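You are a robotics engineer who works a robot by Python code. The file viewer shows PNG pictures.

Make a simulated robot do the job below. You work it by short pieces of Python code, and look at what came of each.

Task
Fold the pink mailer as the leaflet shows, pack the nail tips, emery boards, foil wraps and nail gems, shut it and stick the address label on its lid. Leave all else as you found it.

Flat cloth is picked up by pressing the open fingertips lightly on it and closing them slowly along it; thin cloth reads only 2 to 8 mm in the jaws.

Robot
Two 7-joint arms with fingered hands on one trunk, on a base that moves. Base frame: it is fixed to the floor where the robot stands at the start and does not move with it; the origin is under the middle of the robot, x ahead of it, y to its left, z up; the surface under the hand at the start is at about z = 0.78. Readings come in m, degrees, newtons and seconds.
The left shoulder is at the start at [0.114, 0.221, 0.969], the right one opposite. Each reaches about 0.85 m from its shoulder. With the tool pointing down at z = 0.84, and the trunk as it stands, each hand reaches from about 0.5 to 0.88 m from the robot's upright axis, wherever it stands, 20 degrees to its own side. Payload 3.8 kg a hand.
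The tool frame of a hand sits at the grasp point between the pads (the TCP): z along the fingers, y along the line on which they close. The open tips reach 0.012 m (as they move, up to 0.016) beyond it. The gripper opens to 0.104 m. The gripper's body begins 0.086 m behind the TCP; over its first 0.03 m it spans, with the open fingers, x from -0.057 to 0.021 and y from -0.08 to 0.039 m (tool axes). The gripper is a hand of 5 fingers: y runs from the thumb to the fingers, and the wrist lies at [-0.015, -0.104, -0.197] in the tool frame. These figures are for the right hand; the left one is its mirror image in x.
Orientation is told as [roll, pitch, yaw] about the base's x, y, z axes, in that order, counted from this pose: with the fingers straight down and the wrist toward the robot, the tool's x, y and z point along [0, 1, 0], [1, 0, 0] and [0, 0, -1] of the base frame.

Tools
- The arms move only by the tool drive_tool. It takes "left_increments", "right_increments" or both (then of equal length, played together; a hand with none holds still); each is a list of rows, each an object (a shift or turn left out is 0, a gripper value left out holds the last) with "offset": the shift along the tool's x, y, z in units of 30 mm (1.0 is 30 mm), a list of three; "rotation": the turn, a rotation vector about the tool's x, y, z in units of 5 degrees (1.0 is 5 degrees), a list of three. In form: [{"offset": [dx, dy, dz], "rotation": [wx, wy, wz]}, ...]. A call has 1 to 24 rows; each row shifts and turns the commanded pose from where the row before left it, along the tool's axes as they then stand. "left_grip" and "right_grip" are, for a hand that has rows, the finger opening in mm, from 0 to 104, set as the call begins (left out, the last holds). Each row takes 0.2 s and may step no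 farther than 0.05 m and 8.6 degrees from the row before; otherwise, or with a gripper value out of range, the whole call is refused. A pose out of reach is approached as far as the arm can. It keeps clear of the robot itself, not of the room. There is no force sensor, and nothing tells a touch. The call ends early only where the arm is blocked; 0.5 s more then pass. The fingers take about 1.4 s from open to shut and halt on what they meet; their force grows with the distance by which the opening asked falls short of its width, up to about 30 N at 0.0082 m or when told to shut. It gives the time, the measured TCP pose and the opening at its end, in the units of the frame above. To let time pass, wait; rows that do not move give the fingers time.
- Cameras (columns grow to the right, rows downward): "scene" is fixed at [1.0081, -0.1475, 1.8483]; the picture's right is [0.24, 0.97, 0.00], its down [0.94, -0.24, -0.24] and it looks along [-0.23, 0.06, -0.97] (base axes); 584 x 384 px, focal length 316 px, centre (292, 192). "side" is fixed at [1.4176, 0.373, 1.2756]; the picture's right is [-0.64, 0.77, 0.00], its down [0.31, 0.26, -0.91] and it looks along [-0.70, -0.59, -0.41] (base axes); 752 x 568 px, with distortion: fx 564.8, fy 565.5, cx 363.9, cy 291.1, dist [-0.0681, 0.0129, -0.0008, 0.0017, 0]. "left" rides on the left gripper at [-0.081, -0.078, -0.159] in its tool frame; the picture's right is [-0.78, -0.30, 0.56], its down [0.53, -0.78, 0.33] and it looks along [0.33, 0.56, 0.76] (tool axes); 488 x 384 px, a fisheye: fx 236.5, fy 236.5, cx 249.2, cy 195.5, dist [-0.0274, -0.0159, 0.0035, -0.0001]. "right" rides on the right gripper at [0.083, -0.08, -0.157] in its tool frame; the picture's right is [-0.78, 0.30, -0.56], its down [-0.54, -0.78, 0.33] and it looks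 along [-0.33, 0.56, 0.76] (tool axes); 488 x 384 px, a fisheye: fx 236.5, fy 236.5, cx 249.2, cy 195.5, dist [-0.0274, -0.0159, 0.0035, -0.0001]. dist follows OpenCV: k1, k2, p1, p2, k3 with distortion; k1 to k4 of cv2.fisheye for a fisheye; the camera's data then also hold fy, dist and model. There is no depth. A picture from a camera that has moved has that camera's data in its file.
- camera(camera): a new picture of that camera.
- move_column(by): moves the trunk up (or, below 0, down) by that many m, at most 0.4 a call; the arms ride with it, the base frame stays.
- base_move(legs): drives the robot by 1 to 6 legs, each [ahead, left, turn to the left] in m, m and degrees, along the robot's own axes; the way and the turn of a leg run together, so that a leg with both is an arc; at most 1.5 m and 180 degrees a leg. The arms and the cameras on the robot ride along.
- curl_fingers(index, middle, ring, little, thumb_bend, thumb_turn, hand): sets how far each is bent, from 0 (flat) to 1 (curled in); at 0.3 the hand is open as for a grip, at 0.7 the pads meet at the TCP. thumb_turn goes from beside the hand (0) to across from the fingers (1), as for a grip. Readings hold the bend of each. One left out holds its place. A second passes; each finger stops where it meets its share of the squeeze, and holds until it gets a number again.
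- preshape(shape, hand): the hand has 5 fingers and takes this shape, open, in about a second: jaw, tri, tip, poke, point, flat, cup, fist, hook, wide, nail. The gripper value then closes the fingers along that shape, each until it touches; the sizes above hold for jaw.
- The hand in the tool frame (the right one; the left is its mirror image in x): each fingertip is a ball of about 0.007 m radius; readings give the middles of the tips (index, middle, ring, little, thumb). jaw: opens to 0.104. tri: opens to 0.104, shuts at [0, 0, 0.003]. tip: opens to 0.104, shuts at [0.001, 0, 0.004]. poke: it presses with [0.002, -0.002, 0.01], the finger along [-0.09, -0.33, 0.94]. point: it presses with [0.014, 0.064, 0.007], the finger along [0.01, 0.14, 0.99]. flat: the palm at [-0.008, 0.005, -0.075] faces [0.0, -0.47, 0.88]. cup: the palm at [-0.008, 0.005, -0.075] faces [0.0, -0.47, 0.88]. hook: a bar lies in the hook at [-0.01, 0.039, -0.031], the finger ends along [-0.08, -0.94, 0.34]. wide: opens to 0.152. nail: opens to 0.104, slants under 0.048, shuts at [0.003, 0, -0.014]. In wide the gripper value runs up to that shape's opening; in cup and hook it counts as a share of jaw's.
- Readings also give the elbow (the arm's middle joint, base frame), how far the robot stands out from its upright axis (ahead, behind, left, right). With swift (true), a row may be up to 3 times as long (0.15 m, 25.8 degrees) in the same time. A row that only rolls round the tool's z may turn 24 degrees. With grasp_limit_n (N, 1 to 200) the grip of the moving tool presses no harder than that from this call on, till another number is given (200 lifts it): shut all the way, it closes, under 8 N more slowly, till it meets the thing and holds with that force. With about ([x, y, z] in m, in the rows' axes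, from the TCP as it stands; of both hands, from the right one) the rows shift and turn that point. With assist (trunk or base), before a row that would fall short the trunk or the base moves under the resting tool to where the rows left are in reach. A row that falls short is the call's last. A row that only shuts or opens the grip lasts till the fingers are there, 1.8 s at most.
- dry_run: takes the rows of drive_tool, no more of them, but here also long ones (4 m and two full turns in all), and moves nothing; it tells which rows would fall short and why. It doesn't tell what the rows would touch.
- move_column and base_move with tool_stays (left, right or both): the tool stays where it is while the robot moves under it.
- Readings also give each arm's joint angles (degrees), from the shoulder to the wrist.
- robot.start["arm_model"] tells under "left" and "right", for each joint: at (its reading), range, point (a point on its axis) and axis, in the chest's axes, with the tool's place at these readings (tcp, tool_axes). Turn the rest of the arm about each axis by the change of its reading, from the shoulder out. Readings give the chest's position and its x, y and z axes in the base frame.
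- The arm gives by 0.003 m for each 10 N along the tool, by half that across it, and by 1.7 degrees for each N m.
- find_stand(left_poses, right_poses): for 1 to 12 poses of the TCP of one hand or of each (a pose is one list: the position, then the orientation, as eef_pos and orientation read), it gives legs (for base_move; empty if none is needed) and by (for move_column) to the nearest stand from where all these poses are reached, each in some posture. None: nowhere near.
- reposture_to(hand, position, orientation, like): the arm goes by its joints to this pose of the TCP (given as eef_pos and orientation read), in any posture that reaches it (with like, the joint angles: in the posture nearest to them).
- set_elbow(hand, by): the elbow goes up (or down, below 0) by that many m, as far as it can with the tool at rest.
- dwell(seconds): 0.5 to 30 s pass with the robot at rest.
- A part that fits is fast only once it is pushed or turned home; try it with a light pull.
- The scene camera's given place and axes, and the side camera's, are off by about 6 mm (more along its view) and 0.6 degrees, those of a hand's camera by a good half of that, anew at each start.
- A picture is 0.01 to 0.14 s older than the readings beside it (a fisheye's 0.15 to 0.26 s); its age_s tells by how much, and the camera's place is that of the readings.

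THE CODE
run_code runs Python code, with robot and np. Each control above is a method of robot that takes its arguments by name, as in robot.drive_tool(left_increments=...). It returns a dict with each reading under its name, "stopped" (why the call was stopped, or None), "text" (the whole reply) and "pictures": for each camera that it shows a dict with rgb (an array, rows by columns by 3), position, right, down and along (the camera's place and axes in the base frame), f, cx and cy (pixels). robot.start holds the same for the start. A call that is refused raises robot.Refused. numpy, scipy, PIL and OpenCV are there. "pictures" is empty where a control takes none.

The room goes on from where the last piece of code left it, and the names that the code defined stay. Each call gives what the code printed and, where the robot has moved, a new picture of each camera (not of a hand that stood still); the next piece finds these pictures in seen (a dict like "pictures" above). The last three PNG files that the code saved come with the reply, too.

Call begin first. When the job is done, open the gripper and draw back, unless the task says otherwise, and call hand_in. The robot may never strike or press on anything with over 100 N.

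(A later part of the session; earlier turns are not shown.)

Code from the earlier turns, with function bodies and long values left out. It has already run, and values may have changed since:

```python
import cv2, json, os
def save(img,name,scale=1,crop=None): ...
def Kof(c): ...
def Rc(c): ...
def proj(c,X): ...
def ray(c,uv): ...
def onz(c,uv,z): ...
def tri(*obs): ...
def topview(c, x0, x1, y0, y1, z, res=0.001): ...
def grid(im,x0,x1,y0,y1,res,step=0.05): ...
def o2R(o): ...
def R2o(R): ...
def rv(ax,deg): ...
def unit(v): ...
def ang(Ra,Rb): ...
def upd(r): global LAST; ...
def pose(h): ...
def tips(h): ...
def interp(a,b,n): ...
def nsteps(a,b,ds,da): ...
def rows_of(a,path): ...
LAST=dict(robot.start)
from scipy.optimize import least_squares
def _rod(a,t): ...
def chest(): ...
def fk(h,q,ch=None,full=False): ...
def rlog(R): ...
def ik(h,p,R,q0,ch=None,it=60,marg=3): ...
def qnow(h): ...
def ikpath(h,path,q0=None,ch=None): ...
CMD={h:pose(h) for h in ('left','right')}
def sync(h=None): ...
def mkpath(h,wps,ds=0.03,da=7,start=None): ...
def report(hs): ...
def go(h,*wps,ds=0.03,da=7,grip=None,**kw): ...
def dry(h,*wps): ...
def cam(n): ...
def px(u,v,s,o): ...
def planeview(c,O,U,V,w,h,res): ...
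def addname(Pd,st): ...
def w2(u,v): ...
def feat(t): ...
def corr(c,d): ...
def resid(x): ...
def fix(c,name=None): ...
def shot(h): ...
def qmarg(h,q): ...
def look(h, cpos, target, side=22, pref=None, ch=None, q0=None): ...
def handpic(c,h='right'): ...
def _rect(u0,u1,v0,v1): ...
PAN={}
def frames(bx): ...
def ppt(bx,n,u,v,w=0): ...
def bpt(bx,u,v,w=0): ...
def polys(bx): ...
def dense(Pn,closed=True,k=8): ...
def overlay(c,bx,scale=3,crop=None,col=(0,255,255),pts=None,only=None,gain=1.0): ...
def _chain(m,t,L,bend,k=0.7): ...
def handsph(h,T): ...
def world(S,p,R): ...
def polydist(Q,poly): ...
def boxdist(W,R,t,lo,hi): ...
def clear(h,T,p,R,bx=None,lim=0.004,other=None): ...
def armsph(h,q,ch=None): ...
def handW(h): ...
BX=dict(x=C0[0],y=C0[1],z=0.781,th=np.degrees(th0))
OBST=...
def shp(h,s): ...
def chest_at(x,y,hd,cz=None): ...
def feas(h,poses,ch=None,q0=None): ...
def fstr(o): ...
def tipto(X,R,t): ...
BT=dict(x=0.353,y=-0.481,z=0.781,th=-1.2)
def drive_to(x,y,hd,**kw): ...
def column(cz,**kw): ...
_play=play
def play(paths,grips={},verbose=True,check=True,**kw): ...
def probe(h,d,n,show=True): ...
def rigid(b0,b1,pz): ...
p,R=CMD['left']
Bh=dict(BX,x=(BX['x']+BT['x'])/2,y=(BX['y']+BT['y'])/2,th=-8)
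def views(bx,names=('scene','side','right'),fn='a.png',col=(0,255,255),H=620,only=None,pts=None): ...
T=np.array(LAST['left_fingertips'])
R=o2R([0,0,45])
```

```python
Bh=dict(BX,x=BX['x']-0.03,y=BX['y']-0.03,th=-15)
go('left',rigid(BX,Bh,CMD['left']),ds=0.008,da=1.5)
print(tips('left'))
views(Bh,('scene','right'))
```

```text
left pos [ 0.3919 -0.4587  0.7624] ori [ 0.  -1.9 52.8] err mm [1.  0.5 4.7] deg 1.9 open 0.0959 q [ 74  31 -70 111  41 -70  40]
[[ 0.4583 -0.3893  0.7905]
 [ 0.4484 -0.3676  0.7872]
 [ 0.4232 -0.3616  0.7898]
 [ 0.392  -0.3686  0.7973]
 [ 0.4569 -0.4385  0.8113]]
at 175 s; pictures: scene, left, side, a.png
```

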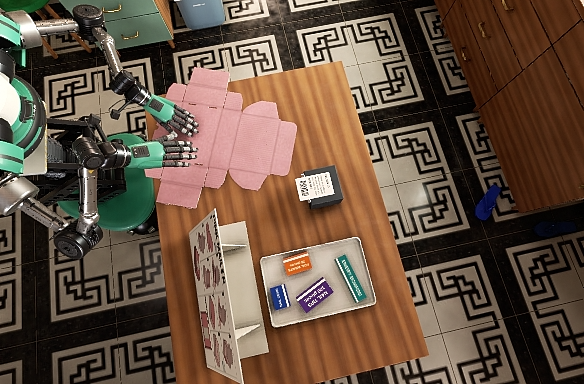

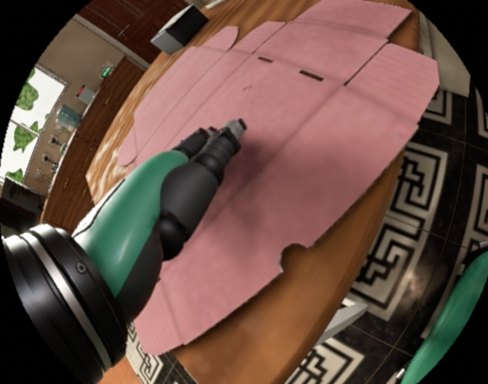

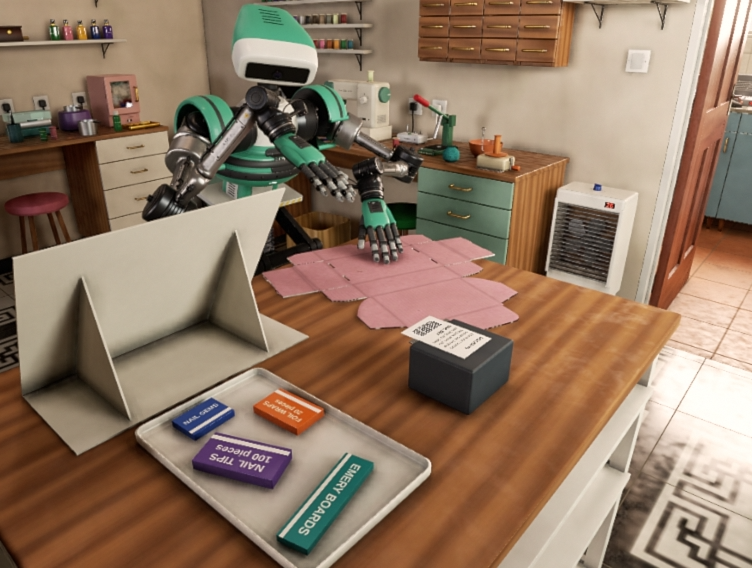

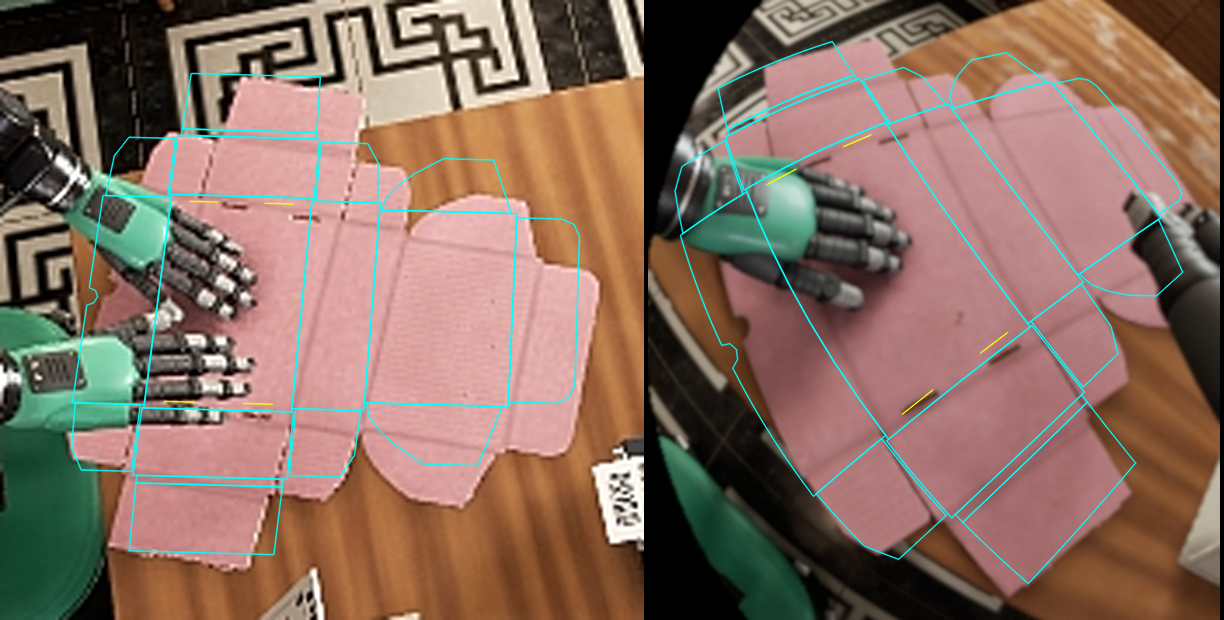

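```python
lib4=r'''
from scipy.ndimage import map_coordinates
def pinkp(rgb):
    f=cv2.GaussianBlur(rgb.astype(np.float32),(0,0),0.6); R_,G_,B_=f[...,0]+8,f[...,1]+8,f[...,2]+8
    a=(R_-G_)/R_; b=(G_-B_)/R_
    return np.minimum((a-0.11)/0.11,(0.115-b)/0.11)
def sdf_of(c):
    if 'sdf' in c: return c['sdf']
    p=cv2.resize(pinkp(c['rgb']),None,fx=3,fy=3,interpolation=cv2.INTER_LINEAR); m=(p>0).astype(np.uint8)
    m=cv2.morphologyEx(m,cv2.MORPH_OPEN,np.ones((5,5),np.uint8)); m=cv2.morphologyEx(m,cv2.MORPH_CLOSE,np.ones((7,7),np.uint8))
    c['sdf']=(cv2.distanceTransform(1-m,cv2.DIST_L2,5)-cv2.distanceTransform(m,cv2.DIST_L2,5))/3; return c['sdf']
def samp(im,uv,s=3): return map_coordinates(im,[(uv[:,1]+0.5)*s-0.5,(uv[:,0]+0.5)*s-0.5],order=1,mode='nearest')
ES={}
for n in PAN:
    Pn=np.array(PAN[n][3]); Q=np.vstack([Pn,Pn[:1]]); pts=[];tg=[]
    for i in range(len(Pn)):
        L=np.linalg.norm(Q[i+1]-Q[i]); k=max(1,int(L/0.008))
        for t in (np.arange(k)+0.5)/k: pts.append(Q[i]+(Q[i+1]-Q[i])*t); tg.append((Q[i+1]-Q[i])/L)
    ES[n]=(np.c_[np.array(pts),np.zeros(len(pts))],np.c_[np.array(tg),np.zeros(len(pts))])
def edgepts(bx,tang=False):
    T=frames(bx); X=np.vstack([ES[n][0]@T[n][0].T+T[n][1] for n in PAN])
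    return (X,np.vstack([ES[n][1]@T[n][0].T for n in PAN])) if tang else X
EN=np.concatenate([[n]*len(ES[n][0]) for n in PAN])
def modelmask(c,bx,s=3):
    H,W=c['rgb'].shape[:2]; m=np.zeros((H*s,W*s),np.uint8)
    for n,Pn in polys(bx).items():
        uv=(proj(c,dense(Pn))+0.5)*s-0.5; uv=np.round(np.clip(uv,-3000,6000)*16).astype(np.int32); cv2.fillPoly(m,[uv],1,shift=4); cv2.polylines(m,[uv],True,1,1,shift=4)
    return m
def occluded(c,X,pad=0.006):
    o=c['position']; d=X-o; L=np.linalg.norm(d,axis=1); d=d/L[:,None]; occ=np.zeros(len(X),bool)
    W=c.get('W')
    if W is not None:
        W=W[np.linalg.norm(W[:,:3]-o,axis=1)>W[:,3]+0.03]
        t=d@(W[:,:3]-o).T; r2=((W[:,:3]-o)**2).sum(1)[None]-t**2
        occ|=((r2<(W[:,3]+pad)**2)&(t>0)&(t<L[:,None]+0.005)).any(1)
    for n,(Rb,tb,lo,hi) in OBST.items():
        if n in('table','leafbase'): continue
        oo=(o-tb)@Rb; dd=d@Rb+1e-12; t1=(np.array(lo)-0.015-oo)/dd; t2=(np.array(hi)+0.015-oo)/dd
        tn=np.minimum(t1,t2).max(1); tf=np.maximum(t1,t2).min(1); occ|=(tn<tf)&(tn>0)&(tn<L)
    uv=proj(c,X); H,Wd=c['rgb'].shape[:2]; occ|=(uv[:,0]<3)|(uv[:,1]<3)|(uv[:,0]>Wd-4)|(uv[:,1]>H-4)
    if c.get('model')=='fisheye': occ|=np.hypot(uv[:,0]-c['cx'],uv[:,1]-c['cy'])>240
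    return occ
def fitbox(cs,bx,keys,iters=6,prior=None,verbose=True):
    bx=dict(bx); sc=np.array([0.001 if k in 'xyz' else (0.3 if k in('th','rx','ry') else 1.0) for k in keys]); x00=np.array([bx.get(k,0) for k in keys],float)
    pr=np.array([(prior or {}).get(k,40) for k in keys],float)
    for it in range(iters):
        X=edgepts(bx); sel=[]
        for c in cs:
            m=modelmask(c,bx); din=cv2.distanceTransform(m,cv2.DIST_L2,3); uv=proj(c,X)
            sel.append((samp(din,uv)<2.2)&~occluded(c,X))
        x0=np.array([bx.get(k,0) for k in keys],float)
        def f(x):
            b=dict(bx); b.update(zip(keys,x0+x*sc)); X=edgepts(b)
            return np.concatenate([samp(sdf_of(c),proj(c,X[s]))+0.0 for c,s in zip(cs,sel)]+[(x0+x*sc-x00)/sc/pr])
        r=least_squares(lambda x:f(x-100),np.full(len(keys),100.),loss='cauchy',f_scale=[6,4,2.5,1.5,1,1,1,1,1,1][it],diff_step=0.003,max_nfev=8)
        bx.update(zip(keys,[float(v) for v in x0+(r.x-100)*sc]))
    sd=np.sqrt(np.diag(np.linalg.pinv(r.jac.T@r.jac)))*sc*1.5
    if verbose: print('fit',' '.join(('%s=%.4f'%(k,bx[k]) if k in 'xyz' else '%s=%.1f(%.0f)'%(k,bx[k],s)) for k,s in zip(keys,sd)),'| n',[int(s.sum()) for s in sel],'med %.2f'%np.median(np.abs(r.fun)))
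    return bx
def shot(h):
    c=dict(cam(h)); c['name']=h
    c['hands']={k:(pose(k),np.array(LAST[k+'_fingertips'])) for k in ('left','right')}; c['W']=np.vstack([handW('left'),handW('right')])
    return fix(c)
def shots(names=('scene','side','left','right')):
    global CS
    CS={n:shot(n) for n in names}; return CS
VM={}
def show(bx,names=None,fn='a.png',col=(0,255,255),H=640,only=None,pts=None,Wm=780,gain=1.0):
    ims=[]; x=0
    for n in (names or CS):
        c=CS[n]; im=overlay(c,bx,1,col=None); crop=overlay.last[0]; sc=min(H/im.shape[0],Wm/im.shape[1]); im=overlay(c,bx,sc,crop,col=col,only=only,pts=pts,gain=gain); VM[fn,n]=(crop,sc,x)
        ims.append(np.pad(im,((0,max(0,H+2-im.shape[0])),(0,4),(0,0)))[:H]); x+=ims[-1].shape[1]
    save(np.hstack(ims),fn)
def pick(fn,n,u,v):
    crop,sc,x=VM[fn,n]; return (CS[n],px(u-x,v,sc,crop[:2]))
'''
exec(lib4)
shots()
BX=fitbox(list(CS.values()),dict(BX,x=BX['x']-0.015,y=BX['y']-0.015),['x','y','th'])
for n in CS: fitbox([CS[n]],BX,['x','y','th'])
show(BX,('scene','side')); show(BX,('left','right'),'b.png')
save(np.hstack([(np.clip(128+pinkp(CS[n]['rgb'])*128,0,255)).astype(np.uint8)[:384] for n in ('side','left','right')]),'c.png')
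```

```text
fit x=0.4532 y=-0.3763 th=-22.9(0) | n [282, 228, 210, 267] med 1.21
fit x=0.4534 y=-0.3746 th=-23.1(0) | n [285] med 0.50
fit x=0.4546 y=-0.3762 th=-22.6(0) | n [228] med 0.77
fit x=0.4529 y=-0.3768 th=-23.2(0) | n [208] med 1.57
fit x=0.4541 y=-0.3737 th=-23.0(0) | n [269] med 1.11
at 175 s; pictures: a.png, b.png, c.png
```

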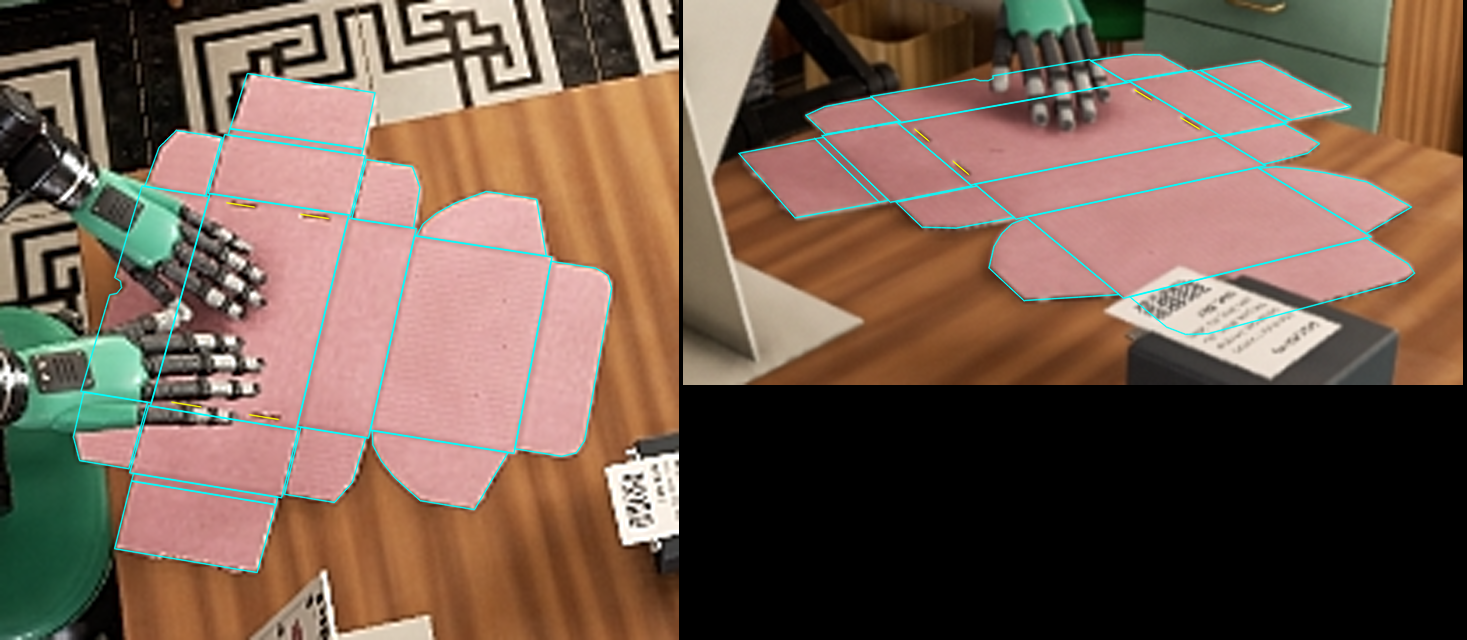

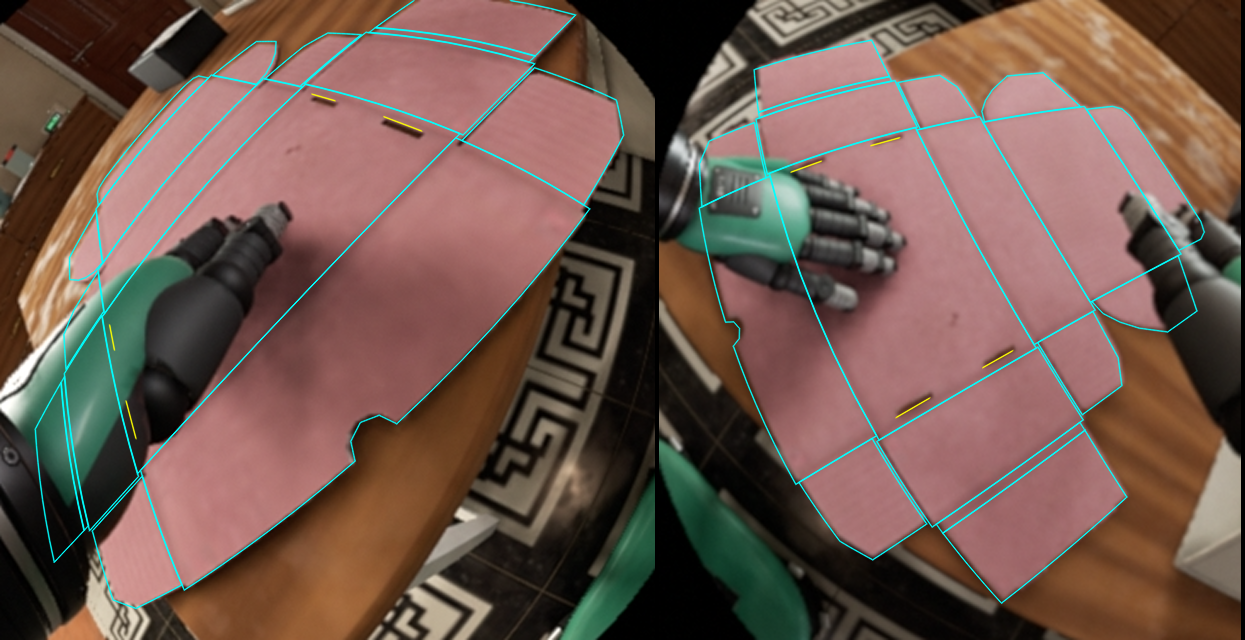

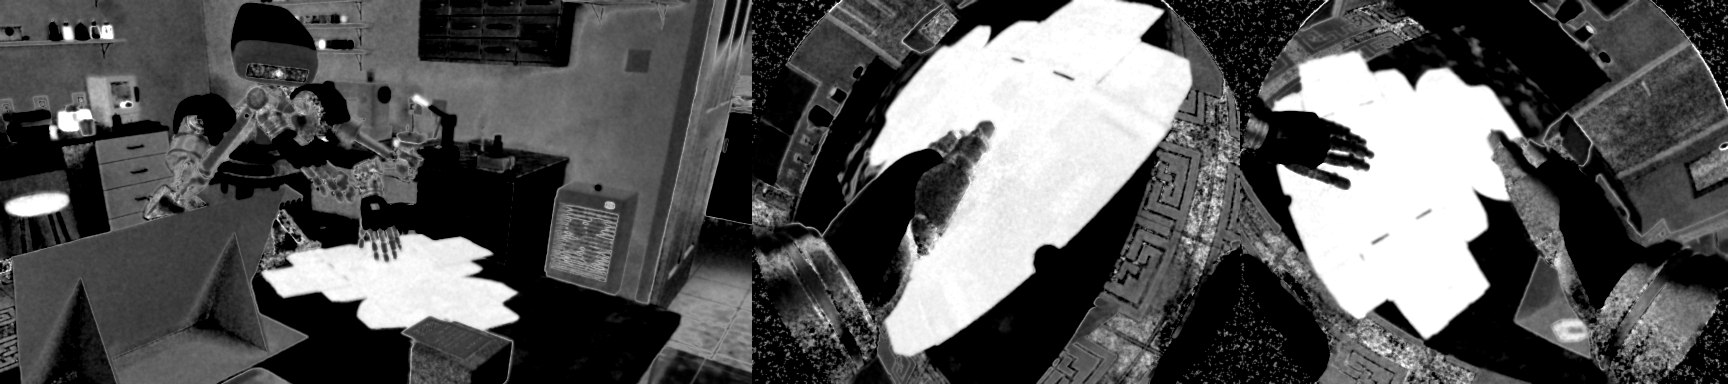

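```python
TR_=np.array(LAST['right_fingertips']); print(TR_)
R=o2R([0,0,100])
w=[tipto(bpt(BX,0.18,0.02,0.06),R,TR_[1]),tipto(bpt(BX,0.18,0.02,0.008),R,TR_[1])]
print([clear('right',TR_,*a,bx=BX,lim=0.03,other=handW('left')) for a in w])
go('right',*w)
o=probe('right',[0,0,-0.004],3)
```

```text
[[ 0.0104  0.0955 -0.0238]
 [-0.01    0.1061 -0.0193]
 [-0.0316  0.0984 -0.0243]
 [-0.0556  0.0752 -0.0356]
 [ 0.0401  0.058  -0.0474]]
[{}, {'sR': ('middle3', 0.0), 'bR': ('ring3', 5.0), 'iR': ('ring3', 5.0), 'table': ('middle3', 3.0)}]
  right pos [ 0.6359 -0.5356  0.7722] ori [-0.2  0.1 99.8] err mm [ 0.6 -1.3  1.5] deg 0.3 open 0.0 q [  2  52  11 136  47 -77  19]
cmd [ 0.6353 -0.5343  0.7667] err [1.1 0.6 3.5] tipz [0.794  0.79   0.7946 0.806  0.8175] tool y,z [ 95.5 -23.8 106.  -19.8  58.  -47.4]
cmd [ 0.6353 -0.5343  0.7627] err [ 0.5 -0.4  3.7] tipz [0.7908 0.7878 0.7915 0.8027 0.8141] tool y,z [ 95.5 -23.8 106.6 -20.6  58.  -47.4]
cmd [ 0.6353 -0.5343  0.7587] err [ 0.9 -0.7  6.6] tipz [0.7912 0.7898 0.7919 0.8028 0.8139] tool y,z [ 95.5 -23.8 108.1 -22.   58.  -47.4]
at 179 s; pictures: scene, right, side
```

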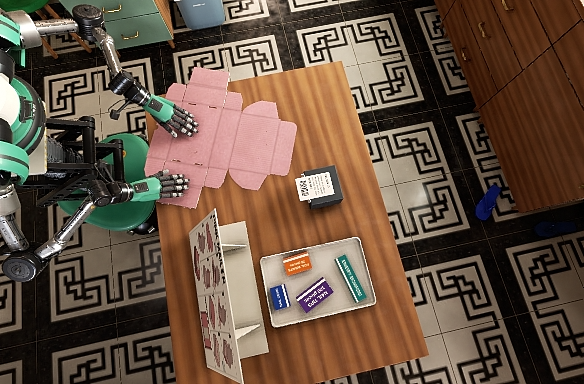

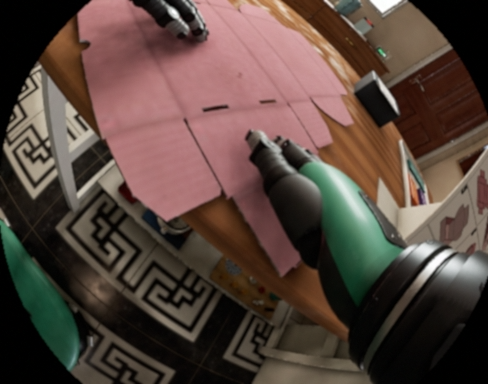

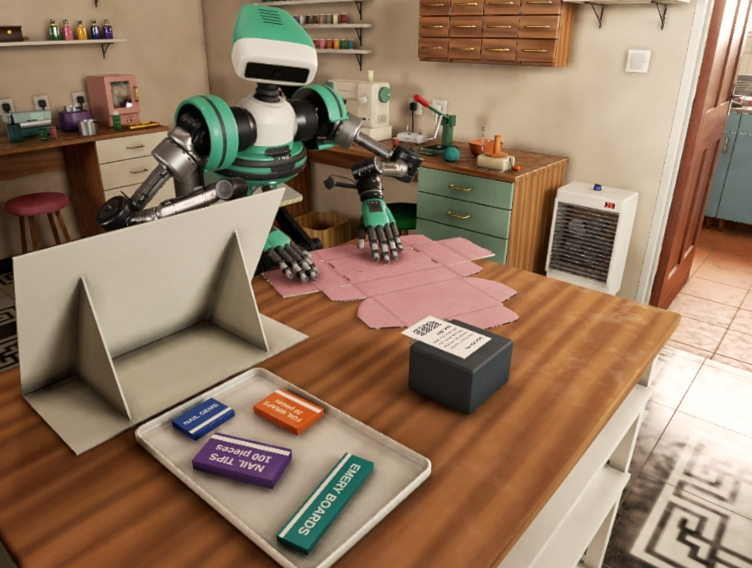

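```python
def drag2(b0,b1,hs=('left','right'),n=12,rot=1.0,dz=0):
    paths={}
    for h in hs:
        p,R=CMD[h]; t=np.array(LAST[h+'_fingertips'])[1]; X=p+R@t; path=[]
        for s in np.arange(1,n+1)/n:
            b={k:b0[k]+(b1[k]-b0[k])*s for k in ('x','y','th')}
            Xn,_=rigid(b0,b,(X,R)); Rn=rv([0,0,1],(b['th']-b0['th'])*rot)@R; path.append((Xn-Rn@t+[0,0,dz],Rn))
        paths[h]=path
    play(paths)
Bh=dict(BX,x=0.415,y=-0.39,th=0)
drag2(BX,Bh,n=16,rot=0.7,dz=0.002)
shots(); BX=fitbox(list(CS.values()),dict(Bh,th=-5),['x','y','th'],8)
show(BX,('scene','side'))
```

```text
left pos [ 0.379  -0.4877  0.7644] ori [ 0.  -2.  68.4] err mm [1.6 0.3 4.7] deg 2.1 open 0.0959 q [ 72  31 -72 119  30 -83  60]
  right pos [ 0.6338 -0.4715  0.7663] ori [ -0.3  -1.1 115.8] err mm [ 1.4 -1.7  5.6] deg 1.2 open 0.0 q [ 22  54  -4 119  59 -71  -1]
fit x=0.4338 y=-0.3759 th=-15.5(0) | n [277, 224, 191, 189] med 0.83
at 183 s; pictures: scene, right, left, side, a.png
```

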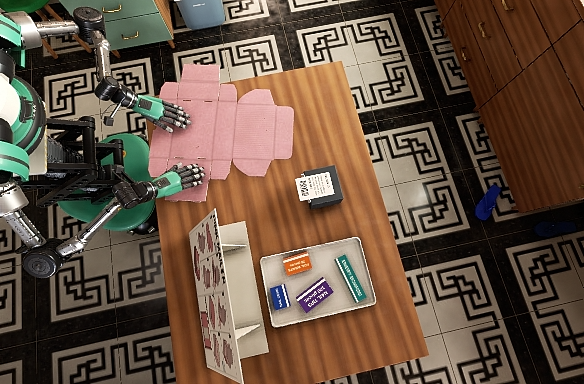

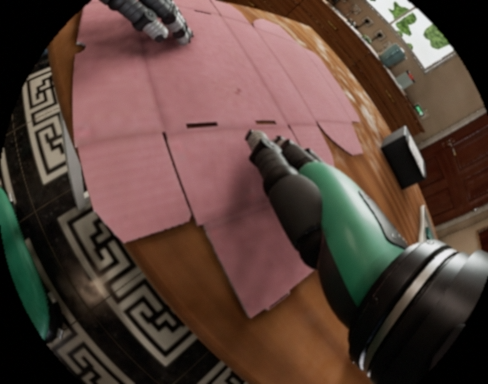

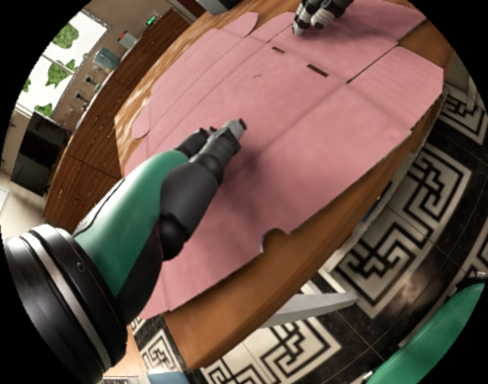

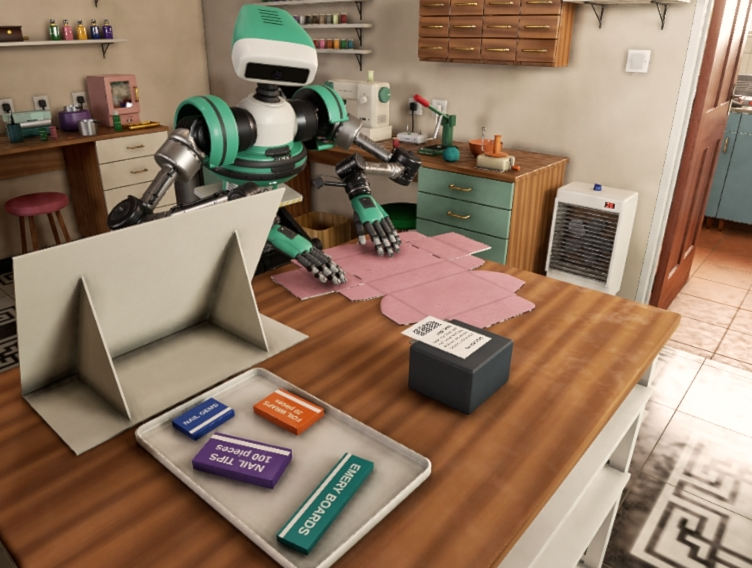

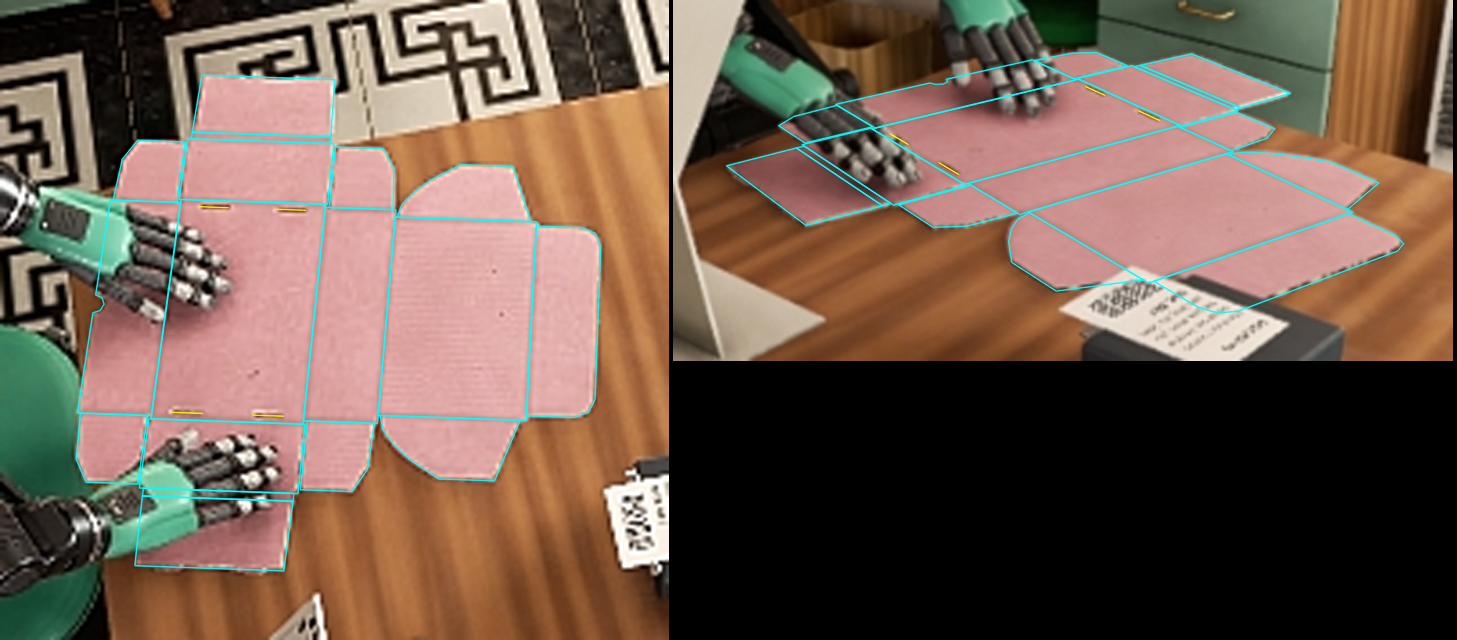

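```python
def both(wl,wr,ds=0.03,da=7,**kw):
    pl=mkpath('left',wl,ds,da); pr=mkpath('right',wr,ds,da); return play({'left':pl,'right':pr},**kw)
up=lambda h,d:(CMD[h][0]+[0,0,d],None)
both([up('left',0.05)],[up('right',0.05)])
drive_to(0.33,-1.07,88)
TL_=np.array(LAST['left_fingertips']); TR_=np.array(LAST['right_fingertips'])
Rl=o2R([0,0,70]); Rr=o2R([0,0,100])
both([tipto(bpt(BX,-0.05,0.10,0.04),Rl,TL_[1]),tipto(bpt(BX,-0.05,0.10,-0.002),Rl,TL_[1])+(0.01,)],[tipto(bpt(BX,0.15,0.06,0.04),Rr,TR_[1]),tipto(bpt(BX,0.15,0.06,-0.002),Rr,TR_[1])+(0.01,)])
Bh=dict(BX,x=BX['x']-0.04,y=BX['y']-0.13,th=2)
drag2(BX,Bh,n=20,rot=0.3)
shots(); BX=fitbox(list(CS.values()),dict(BX,x=BX['x']-0.02,y=BX['y']-0.06,th=-8),['x','y','th'],9)
show(BX,('scene','side'))
```

```text
left pos [ 0.3765 -0.4884  0.8099] ori [-0.1 -0.1 68.9] err mm [-0.9 -0.4  0.2] deg 0.3 open 0.0959 q [ 76  29 -67 120  37 -90  58]
  right pos [ 0.632  -0.4701  0.8137] ori [  0.1   0.1 116. ] err mm [-0.4 -0.3  3. ] deg 0.2 open 0.0 q [ 29  55  -4 120  64 -79   1]
base [0.3287, -1.0661, 87.6] None
  left pos [ 0.3867 -0.3728  0.7658] ori [ 0.1 -0.9 69.9] err mm [ 0.9 -3.2  5.9] deg 0.9 open 0.0959 q [ 83  10 -66  65  41 -64  34]
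  right pos [ 0.6013 -0.4654  0.7653] ori [ -0.3  -0.7 100.3] err mm [-0.1 -2.1  4.9] deg 0.8 open 0.0 q [ 45  42 -22 103  42 -75  14]
  left pos [ 0.3228 -0.5148  0.7671] ori [ 0.2 -1.4 75. ] err mm [-0.3 -1.6  7.2] deg 1.4 open 0.0959 q [ 71  33 -66 111  32 -81  55]
  right pos [ 0.5573 -0.5464  0.7661] ori [ -0.5  -1.3 105.1] err mm [-0.4 -1.3  5.7] deg 1.4 open 0.0 q [ 32  48 -19 123  41 -77  21]
fit x=0.4036 y=-0.4355 th=-12.3(0) | n [254, 227, 159, 188] med 0.84
at 193 s; pictures: scene, right, left, side, a.png
```

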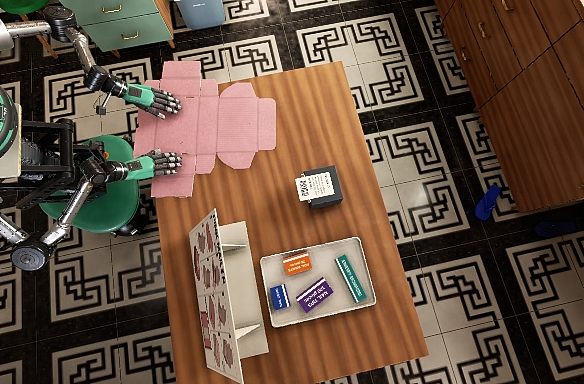

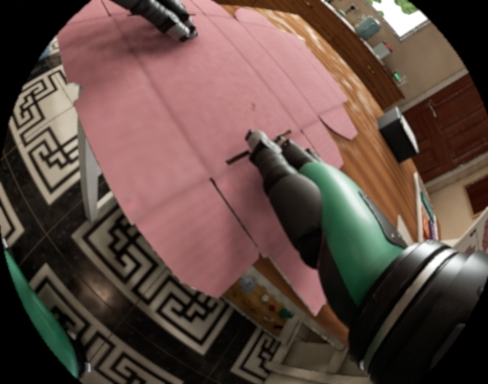

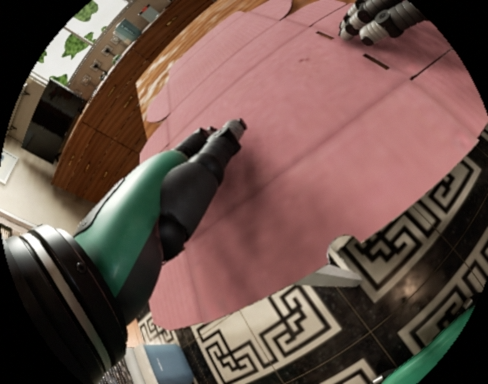

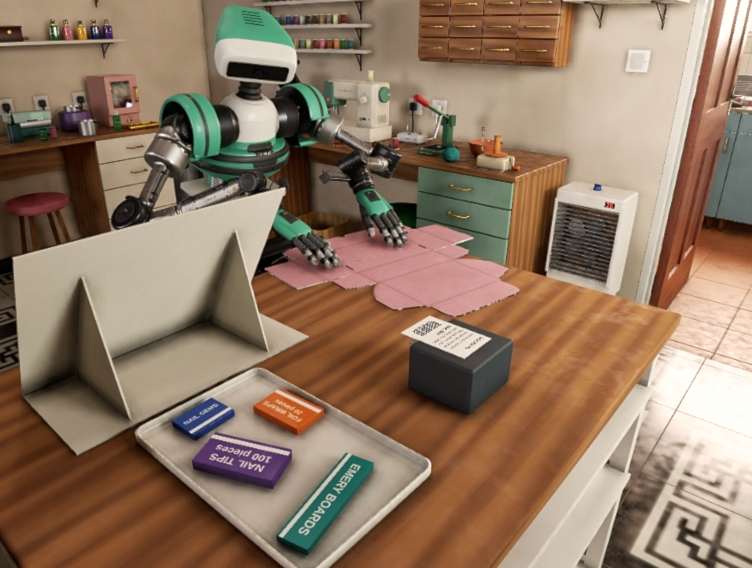

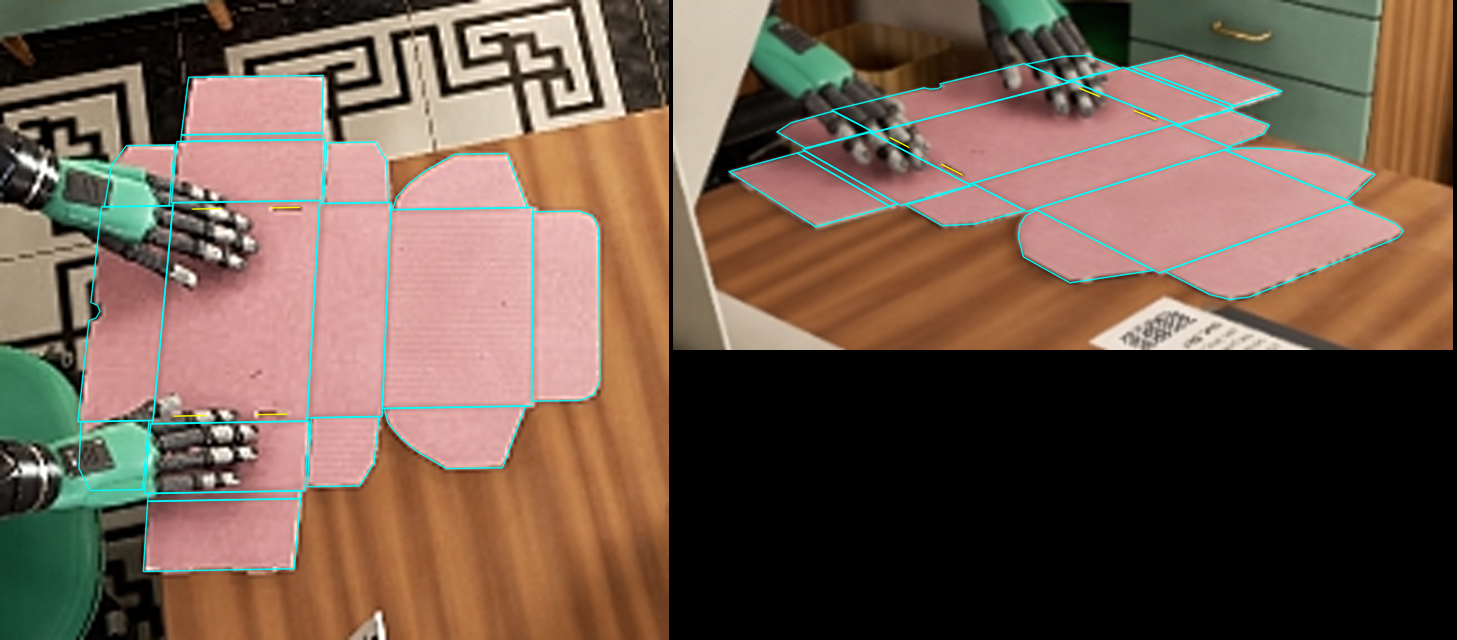

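```python
both([up('left',0.07)],[up('right',0.07)])
upd(robot.preshape(shape='jaw',hand='left'))
Rh=o2R([0,0,45])@rv([1,0,0],-0.9)
go('left',(bpt(BX,0.0,0.028,0.035),Rh),grip=60)
shots(('scene','side','right')); BX=fitbox(list(CS.values()),BX,['x','y','th'],5)
go('left',(bpt(BX,0.0,0.028,0.009),Rh,0.008))
def touchpose(h,T,ti,R,bx,n,u,v,side=-1,gap=0.0,also=()):
    # pose with fingertip ti on face `side` (+1 inner, -1 outer) of panel n, backed off till no sphere cuts it
    S=handsph(h,T); Rp,tp=frames(bx)[n]; nrm=Rp[:,2]*side
    p=ppt(bx,n,u,v,side*(0.008+gap))-R@np.array(T[ti])
    for _ in range(4):
        W=world(S[0],p,R); Q=(W[:,:3]-tp)@Rp; Qf=Q*[1,1,0]; e=polydist(Qf,PAN[n][3])
        for m in also: e=np.minimum(e,polydist(Qf,PAN[m][3]))
        rr=W[:,3]+0.001; ok=(e<rr)&(Q[:,2]*side>-0.03)
        if not ok.any(): break
        need=(np.sqrt(rr[ok]**2-e[ok]**2)+gap-Q[ok,2]*side).max()
        if abs(need)<1e-4: break
        p=p+nrm*need
    return p,R
TR_=np.array(LAST['right_fingertips']); Rr=o2R([0,-34,125])
angs=[-14,0,15,30,45,60,75,90,105,120]
FW=[touchpose('right',TR_,1,Rr,dict(BX,F=a),'F',0.035,-0.132) for a in angs]
for a,w in zip(angs,FW): print(a,w[0],clear('right',TR_,*w,bx=dict(BX,F=a),lim=0.015,other=handW('left')),clear('left',LAST['left_fingertips'],*pose('left'),bx=dict(BX,F=a),lim=0.012).get('F'))
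pre=[(FW[0][0]+[0.03,-0.07,0.10],Rr),(FW[0][0]+[0.03,-0.07,0],Rr)]
print(fstr(feas('right',pre+FW,q0=qnow('right'))))
```

```text
left pos [ 0.3226 -0.516   0.8319] ori [ 0.  -0.4 75. ] err mm [-0.5 -2.8  2. ] deg 0.5 open 0.0959 q [ 78  32 -62 113  41 -89  54]
  right pos [ 0.5583 -0.5475  0.8316] ori [ -0.2  -0.4 105.3] err mm [ 0.6 -2.4  1.2] deg 0.5 open 0.0 q [ 42  47 -17 124  48 -88  22]
  left pos [ 0.4108 -0.4104  0.8173] ori [-0.2 -0.7 45. ] err mm [ 1.2 -2.2  0.3] deg 0.3 open 0.0602 q [ 86  13 -62  72  58 -66   8]
fit x=0.4039 y=-0.4371 th=-12.4(0) | n [254, 233, 187] med 0.82
  left pos [ 0.4102 -0.4115  0.795 ] ori [-0.1 -1.  45. ] err mm [ 0.3 -1.7  4. ] deg 0.1 open 0.0603 q [ 83  13 -63  71  57 -64   8]
-14 [ 0.4483 -0.6367  0.6735] {'F': ('ring1', 0.0), 'eFR': ('little1', 4.8), 'table': ('ring3', 11.3)} None
0 [ 0.4468 -0.6433  0.6925] {'F': ('ring2', 0.0), 'eFR': ('little2', 4.3)} None
15 [ 0.4466 -0.6446  0.71  ] {'F': ('ring2', -0.0), 'eFR': ('little2', 6.1)} None
30 [ 0.447  -0.6424  0.7241] {'F': ('ring3', 0.0), 'eFR': ('little2', 10.1)} None
45 [ 0.4481 -0.6376  0.7365] {'F': ('ring3', -0.0), 'eFR': ('little2', 13.3)} None
60 [ 0.4498 -0.6297  0.7479] {'F': ('ring3', 0.0), 'eFR': ('little2', 14.8)} None
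75 [ 0.4522 -0.6188  0.7572] {'F': ('ring3', 0.0)} None
90 [ 0.4551 -0.6057  0.7635] {'F': ('little3', -0.0)} None
105 [ 0.4583 -0.5914  0.7662] {'F': ('little3', -0.0)} None
120 [ 0.4616 -0.5763  0.7648] {'F': ('little3', -0.0)} ('thumb1', 9.8)
err 0.059 marg 3 q [-41  65  11 141  73   1 -28] [  2  31  -6 132  47 -40 -18]
at 198 s; pictures: scene, right, left, side
```

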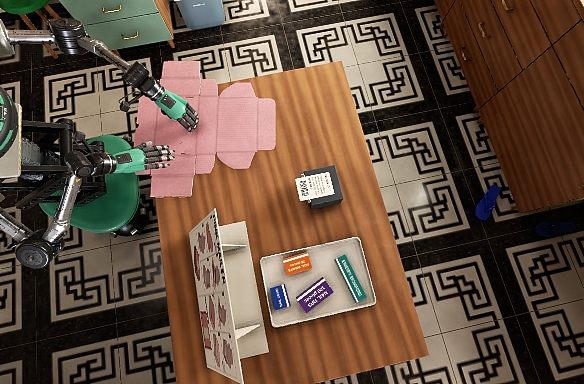

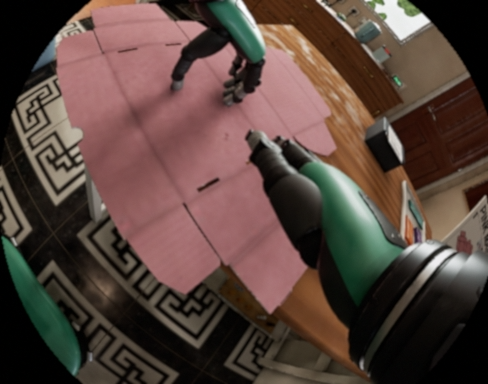

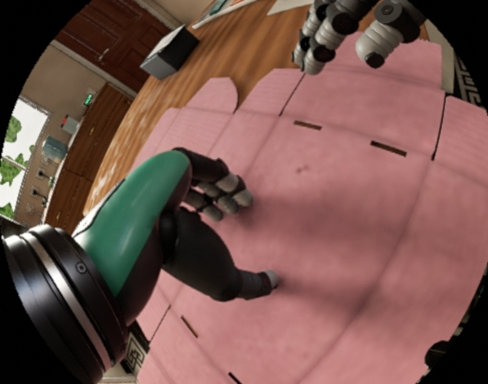

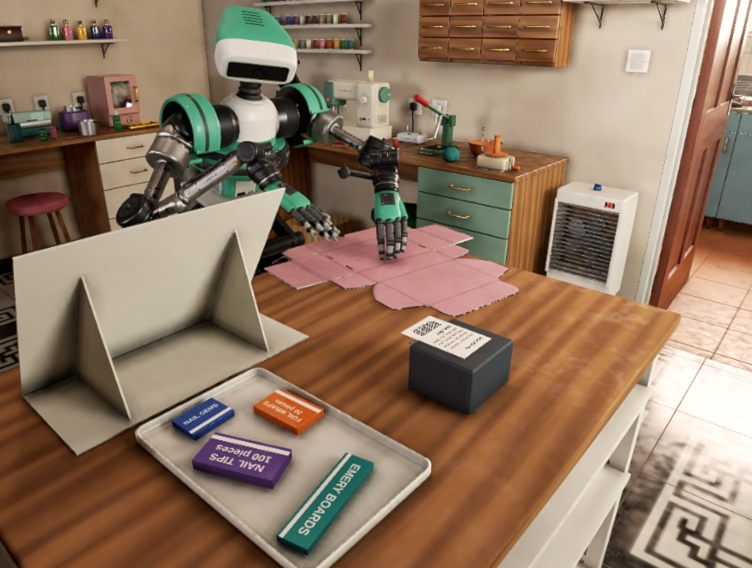

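```python
for yaw in (125,140):
  Rr=o2R([0,-34,yaw]); FW=[touchpose('right',TR_,1,Rr,dict(BX,F=a),'F',0.025,-0.132) for a in (-14,45,120)]
  pre=[(FW[0][0]+[0.03,-0.045,0.12],Rr),(FW[0][0]+[0.03,-0.045,0],Rr)]
  for st in ((0.33,-1.066,88,1.05),(0.33,-1.066,88,1.15),(0.22,-1.066,80,1.10),(0.22,-1.12,80,1.10),(0.33,-1.12,88,1.10),(0.15,-1.07,70,1.10)):
    ch=chest_at(*st); print(yaw,st,'R',fstr(feas('right',pre+FW,ch)),'| L',fstr(feas('left',[CMD['left']],ch))[:50])
```

```text
125 (0.33, -1.066, 88, 1.05) R err 0.061 marg 3 q [-29  72   6 141 -18  -6  71] [ 29  68 -43 132   4 -21  55] | L err 0.000 marg 36 q [ 83  13 -62  71  56 -64   8] 
125 (0.33, -1.066, 88, 1.15) R err 0.000 marg 13 q [-18  60 -20 131 -13 -11  52] [ 20  54 -48 110  -6 -10  53] | L err 0.000 marg 26 q [ 71   3 -66  47  59 -49  -6] 
125 (0.22, -1.066, 80, 1.1) R err 0.000 marg 13 q [ -2  93 -27 131  77  14 -13] [ 53  69 -73 111  44   2  19] | L err 0.000 marg 26 q [ 79   3 -66  53  52 -55  11] 
125 (0.22, -1.12, 80, 1.1) R err 0.000 marg 21 q [ 45  82 -67 123  58   4   6] [ 74  62 -92 101  51   5  19] | L err 0.005 marg 10 q [ 88 -13 -61  14  63 -46 -13] 
125 (0.33, -1.12, 88, 1.1) R err 0.000 marg 10 q [  0  66 -24 134   3 -17  48] [ 37  56 -53 112  13 -14  42] | L err 0.000 marg 19 q [ 84  -4 -62  31  65 -52 -16] 
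125 (0.15, -1.07, 70, 1.1) R err 0.000 marg 27 q [  5  64 -15 117 117 -27 -66] [ 24  33 -18  96  88 -45 -57] | L err 0.000 marg 29 q [ 79   6 -63  51  47 -56  16] 
140 (0.33, -1.066, 88, 1.05) R err 0.005 marg 3 q [ 33  99 -53 141  62  10   5] [ 58  77 -70 124 111  -5 -46] | L err 0.000 marg 36 q [ 83  13 -62  71  56 -64   8] 
140 (0.33, -1.066, 88, 1.15) R err 0.000 marg 22 q [ 37  80 -73 122  47  11   7] [ 57  63 -87 103  29  11  31] | L err 0.000 marg 26 q [ 71   3 -66  47  59 -49  -6] 
140 (0.22, -1.066, 80, 1.1) R err 0.000 marg 26 q [-10  59   3 118 120 -39 -73] [ 16  33  -6 100  94 -56 -64] | L err 0.000 marg 26 q [ 79   3 -66  53  52 -55  11] 
140 (0.22, -1.12, 80, 1.1) R err 0.000 marg 35 q [ 10  56 -11 109 116 -41 -69] [ 28  30 -11  88  93 -57 -66] | L err 0.005 marg 10 q [ 88 -13 -61  14  63 -46 -13] 
140 (0.33, -1.12, 88, 1.1) R err 0.000 marg 20 q [  9  71 -26 124 113 -13 -58] [ 21  40 -21 103  88 -37 -51] | L err 0.000 marg 19 q [ 84  -4 -62  31  65 -52 -16] 
140 (0.15, -1.07, 70, 1.1) R err 0.000 marg 43 q [ 18  50 -13 101 115 -57 -73] [ 34  27 -14  82  96 -66 -72] | L err 0.000 marg 29 q [ 79   6 -63  51  47 -56  16]
at 198 s; pictures: none, as the robot has not moved
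```

```python
keep=CMD['left']
go('left',up('left',0.015))
column(1.15,tool_stays='left')
go('left',(keep[0]+[0,0,0.015],keep[1]),keep+(0.008,))
Rr=o2R([0,-34,130]); FW={a:touchpose('right',TR_,1,Rr,dict(BX,F=a),'F',0.03,-0.132) for a in range(-15,141,5)}
pre=[(FW[-15][0]+[0.03,-0.05,0.14],Rr),(FW[-15][0]+[0.03,-0.05,0],Rr),FW[-15]]
pth=mkpath('right',pre); print([clear('right',TR_,*w,bx=BX,lim=0.008) for w in pth])
play({'right':pth})
play({'right':[FW[a] for a in range(-10,46,5)]})
shots(); B1=fitbox(list(CS.values()),dict(BX,F=45),['x','y','th','F','eFL','eFR'],6); show(B1,('side','left'))
```

```text
left pos [ 0.4103 -0.4116  0.8082] ori [-0.1 -0.9 45. ] err mm [ 0.4 -1.8  2.2] deg 0.1 open 0.0601 q [ 84  13 -62  72  57 -66   8]
chest [0.3287, -1.0569, 1.1593] None
  left pos [ 0.4113 -0.4092  0.795 ] ori [ 0.5 -0.9 45.1] err mm [1.4 0.6 4. ] deg 0.5 open 0.0601 q [ 72   2 -67  43  61 -47  -7]
[{}, {}, {}, {}, {}, {}, {}, {}, {}, {}, {'F': ('ring3', 0.5), 'eFR': ('little3', 3.4)}, {}, {}, {'table': ('ring3', 7.7)}]
  right pos [ 0.4491 -0.6304  0.6736] ori [ -0.3 -34.3 129.7] err mm [-0.4  1.2  0.8] deg 0.6 open 0.0 q [ 11  48 -50  97  39   8  -3]
  right pos [ 0.4494 -0.6353  0.7345] ori [  0.3 -34.  129.3] err mm [ 0.5 -1.3 -1.1] deg 0.6 open 0.0 q [  4  51 -38 110  40  -2  -4]
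fit x=0.4047 y=-0.4360 th=-11.8(0) F=36.2(0) eFL=1.3(1) eFR=5.1(1) | n [260, 261, 151, 66] med 1.08
at 208 s; pictures: scene, right, left, side, a.png
```

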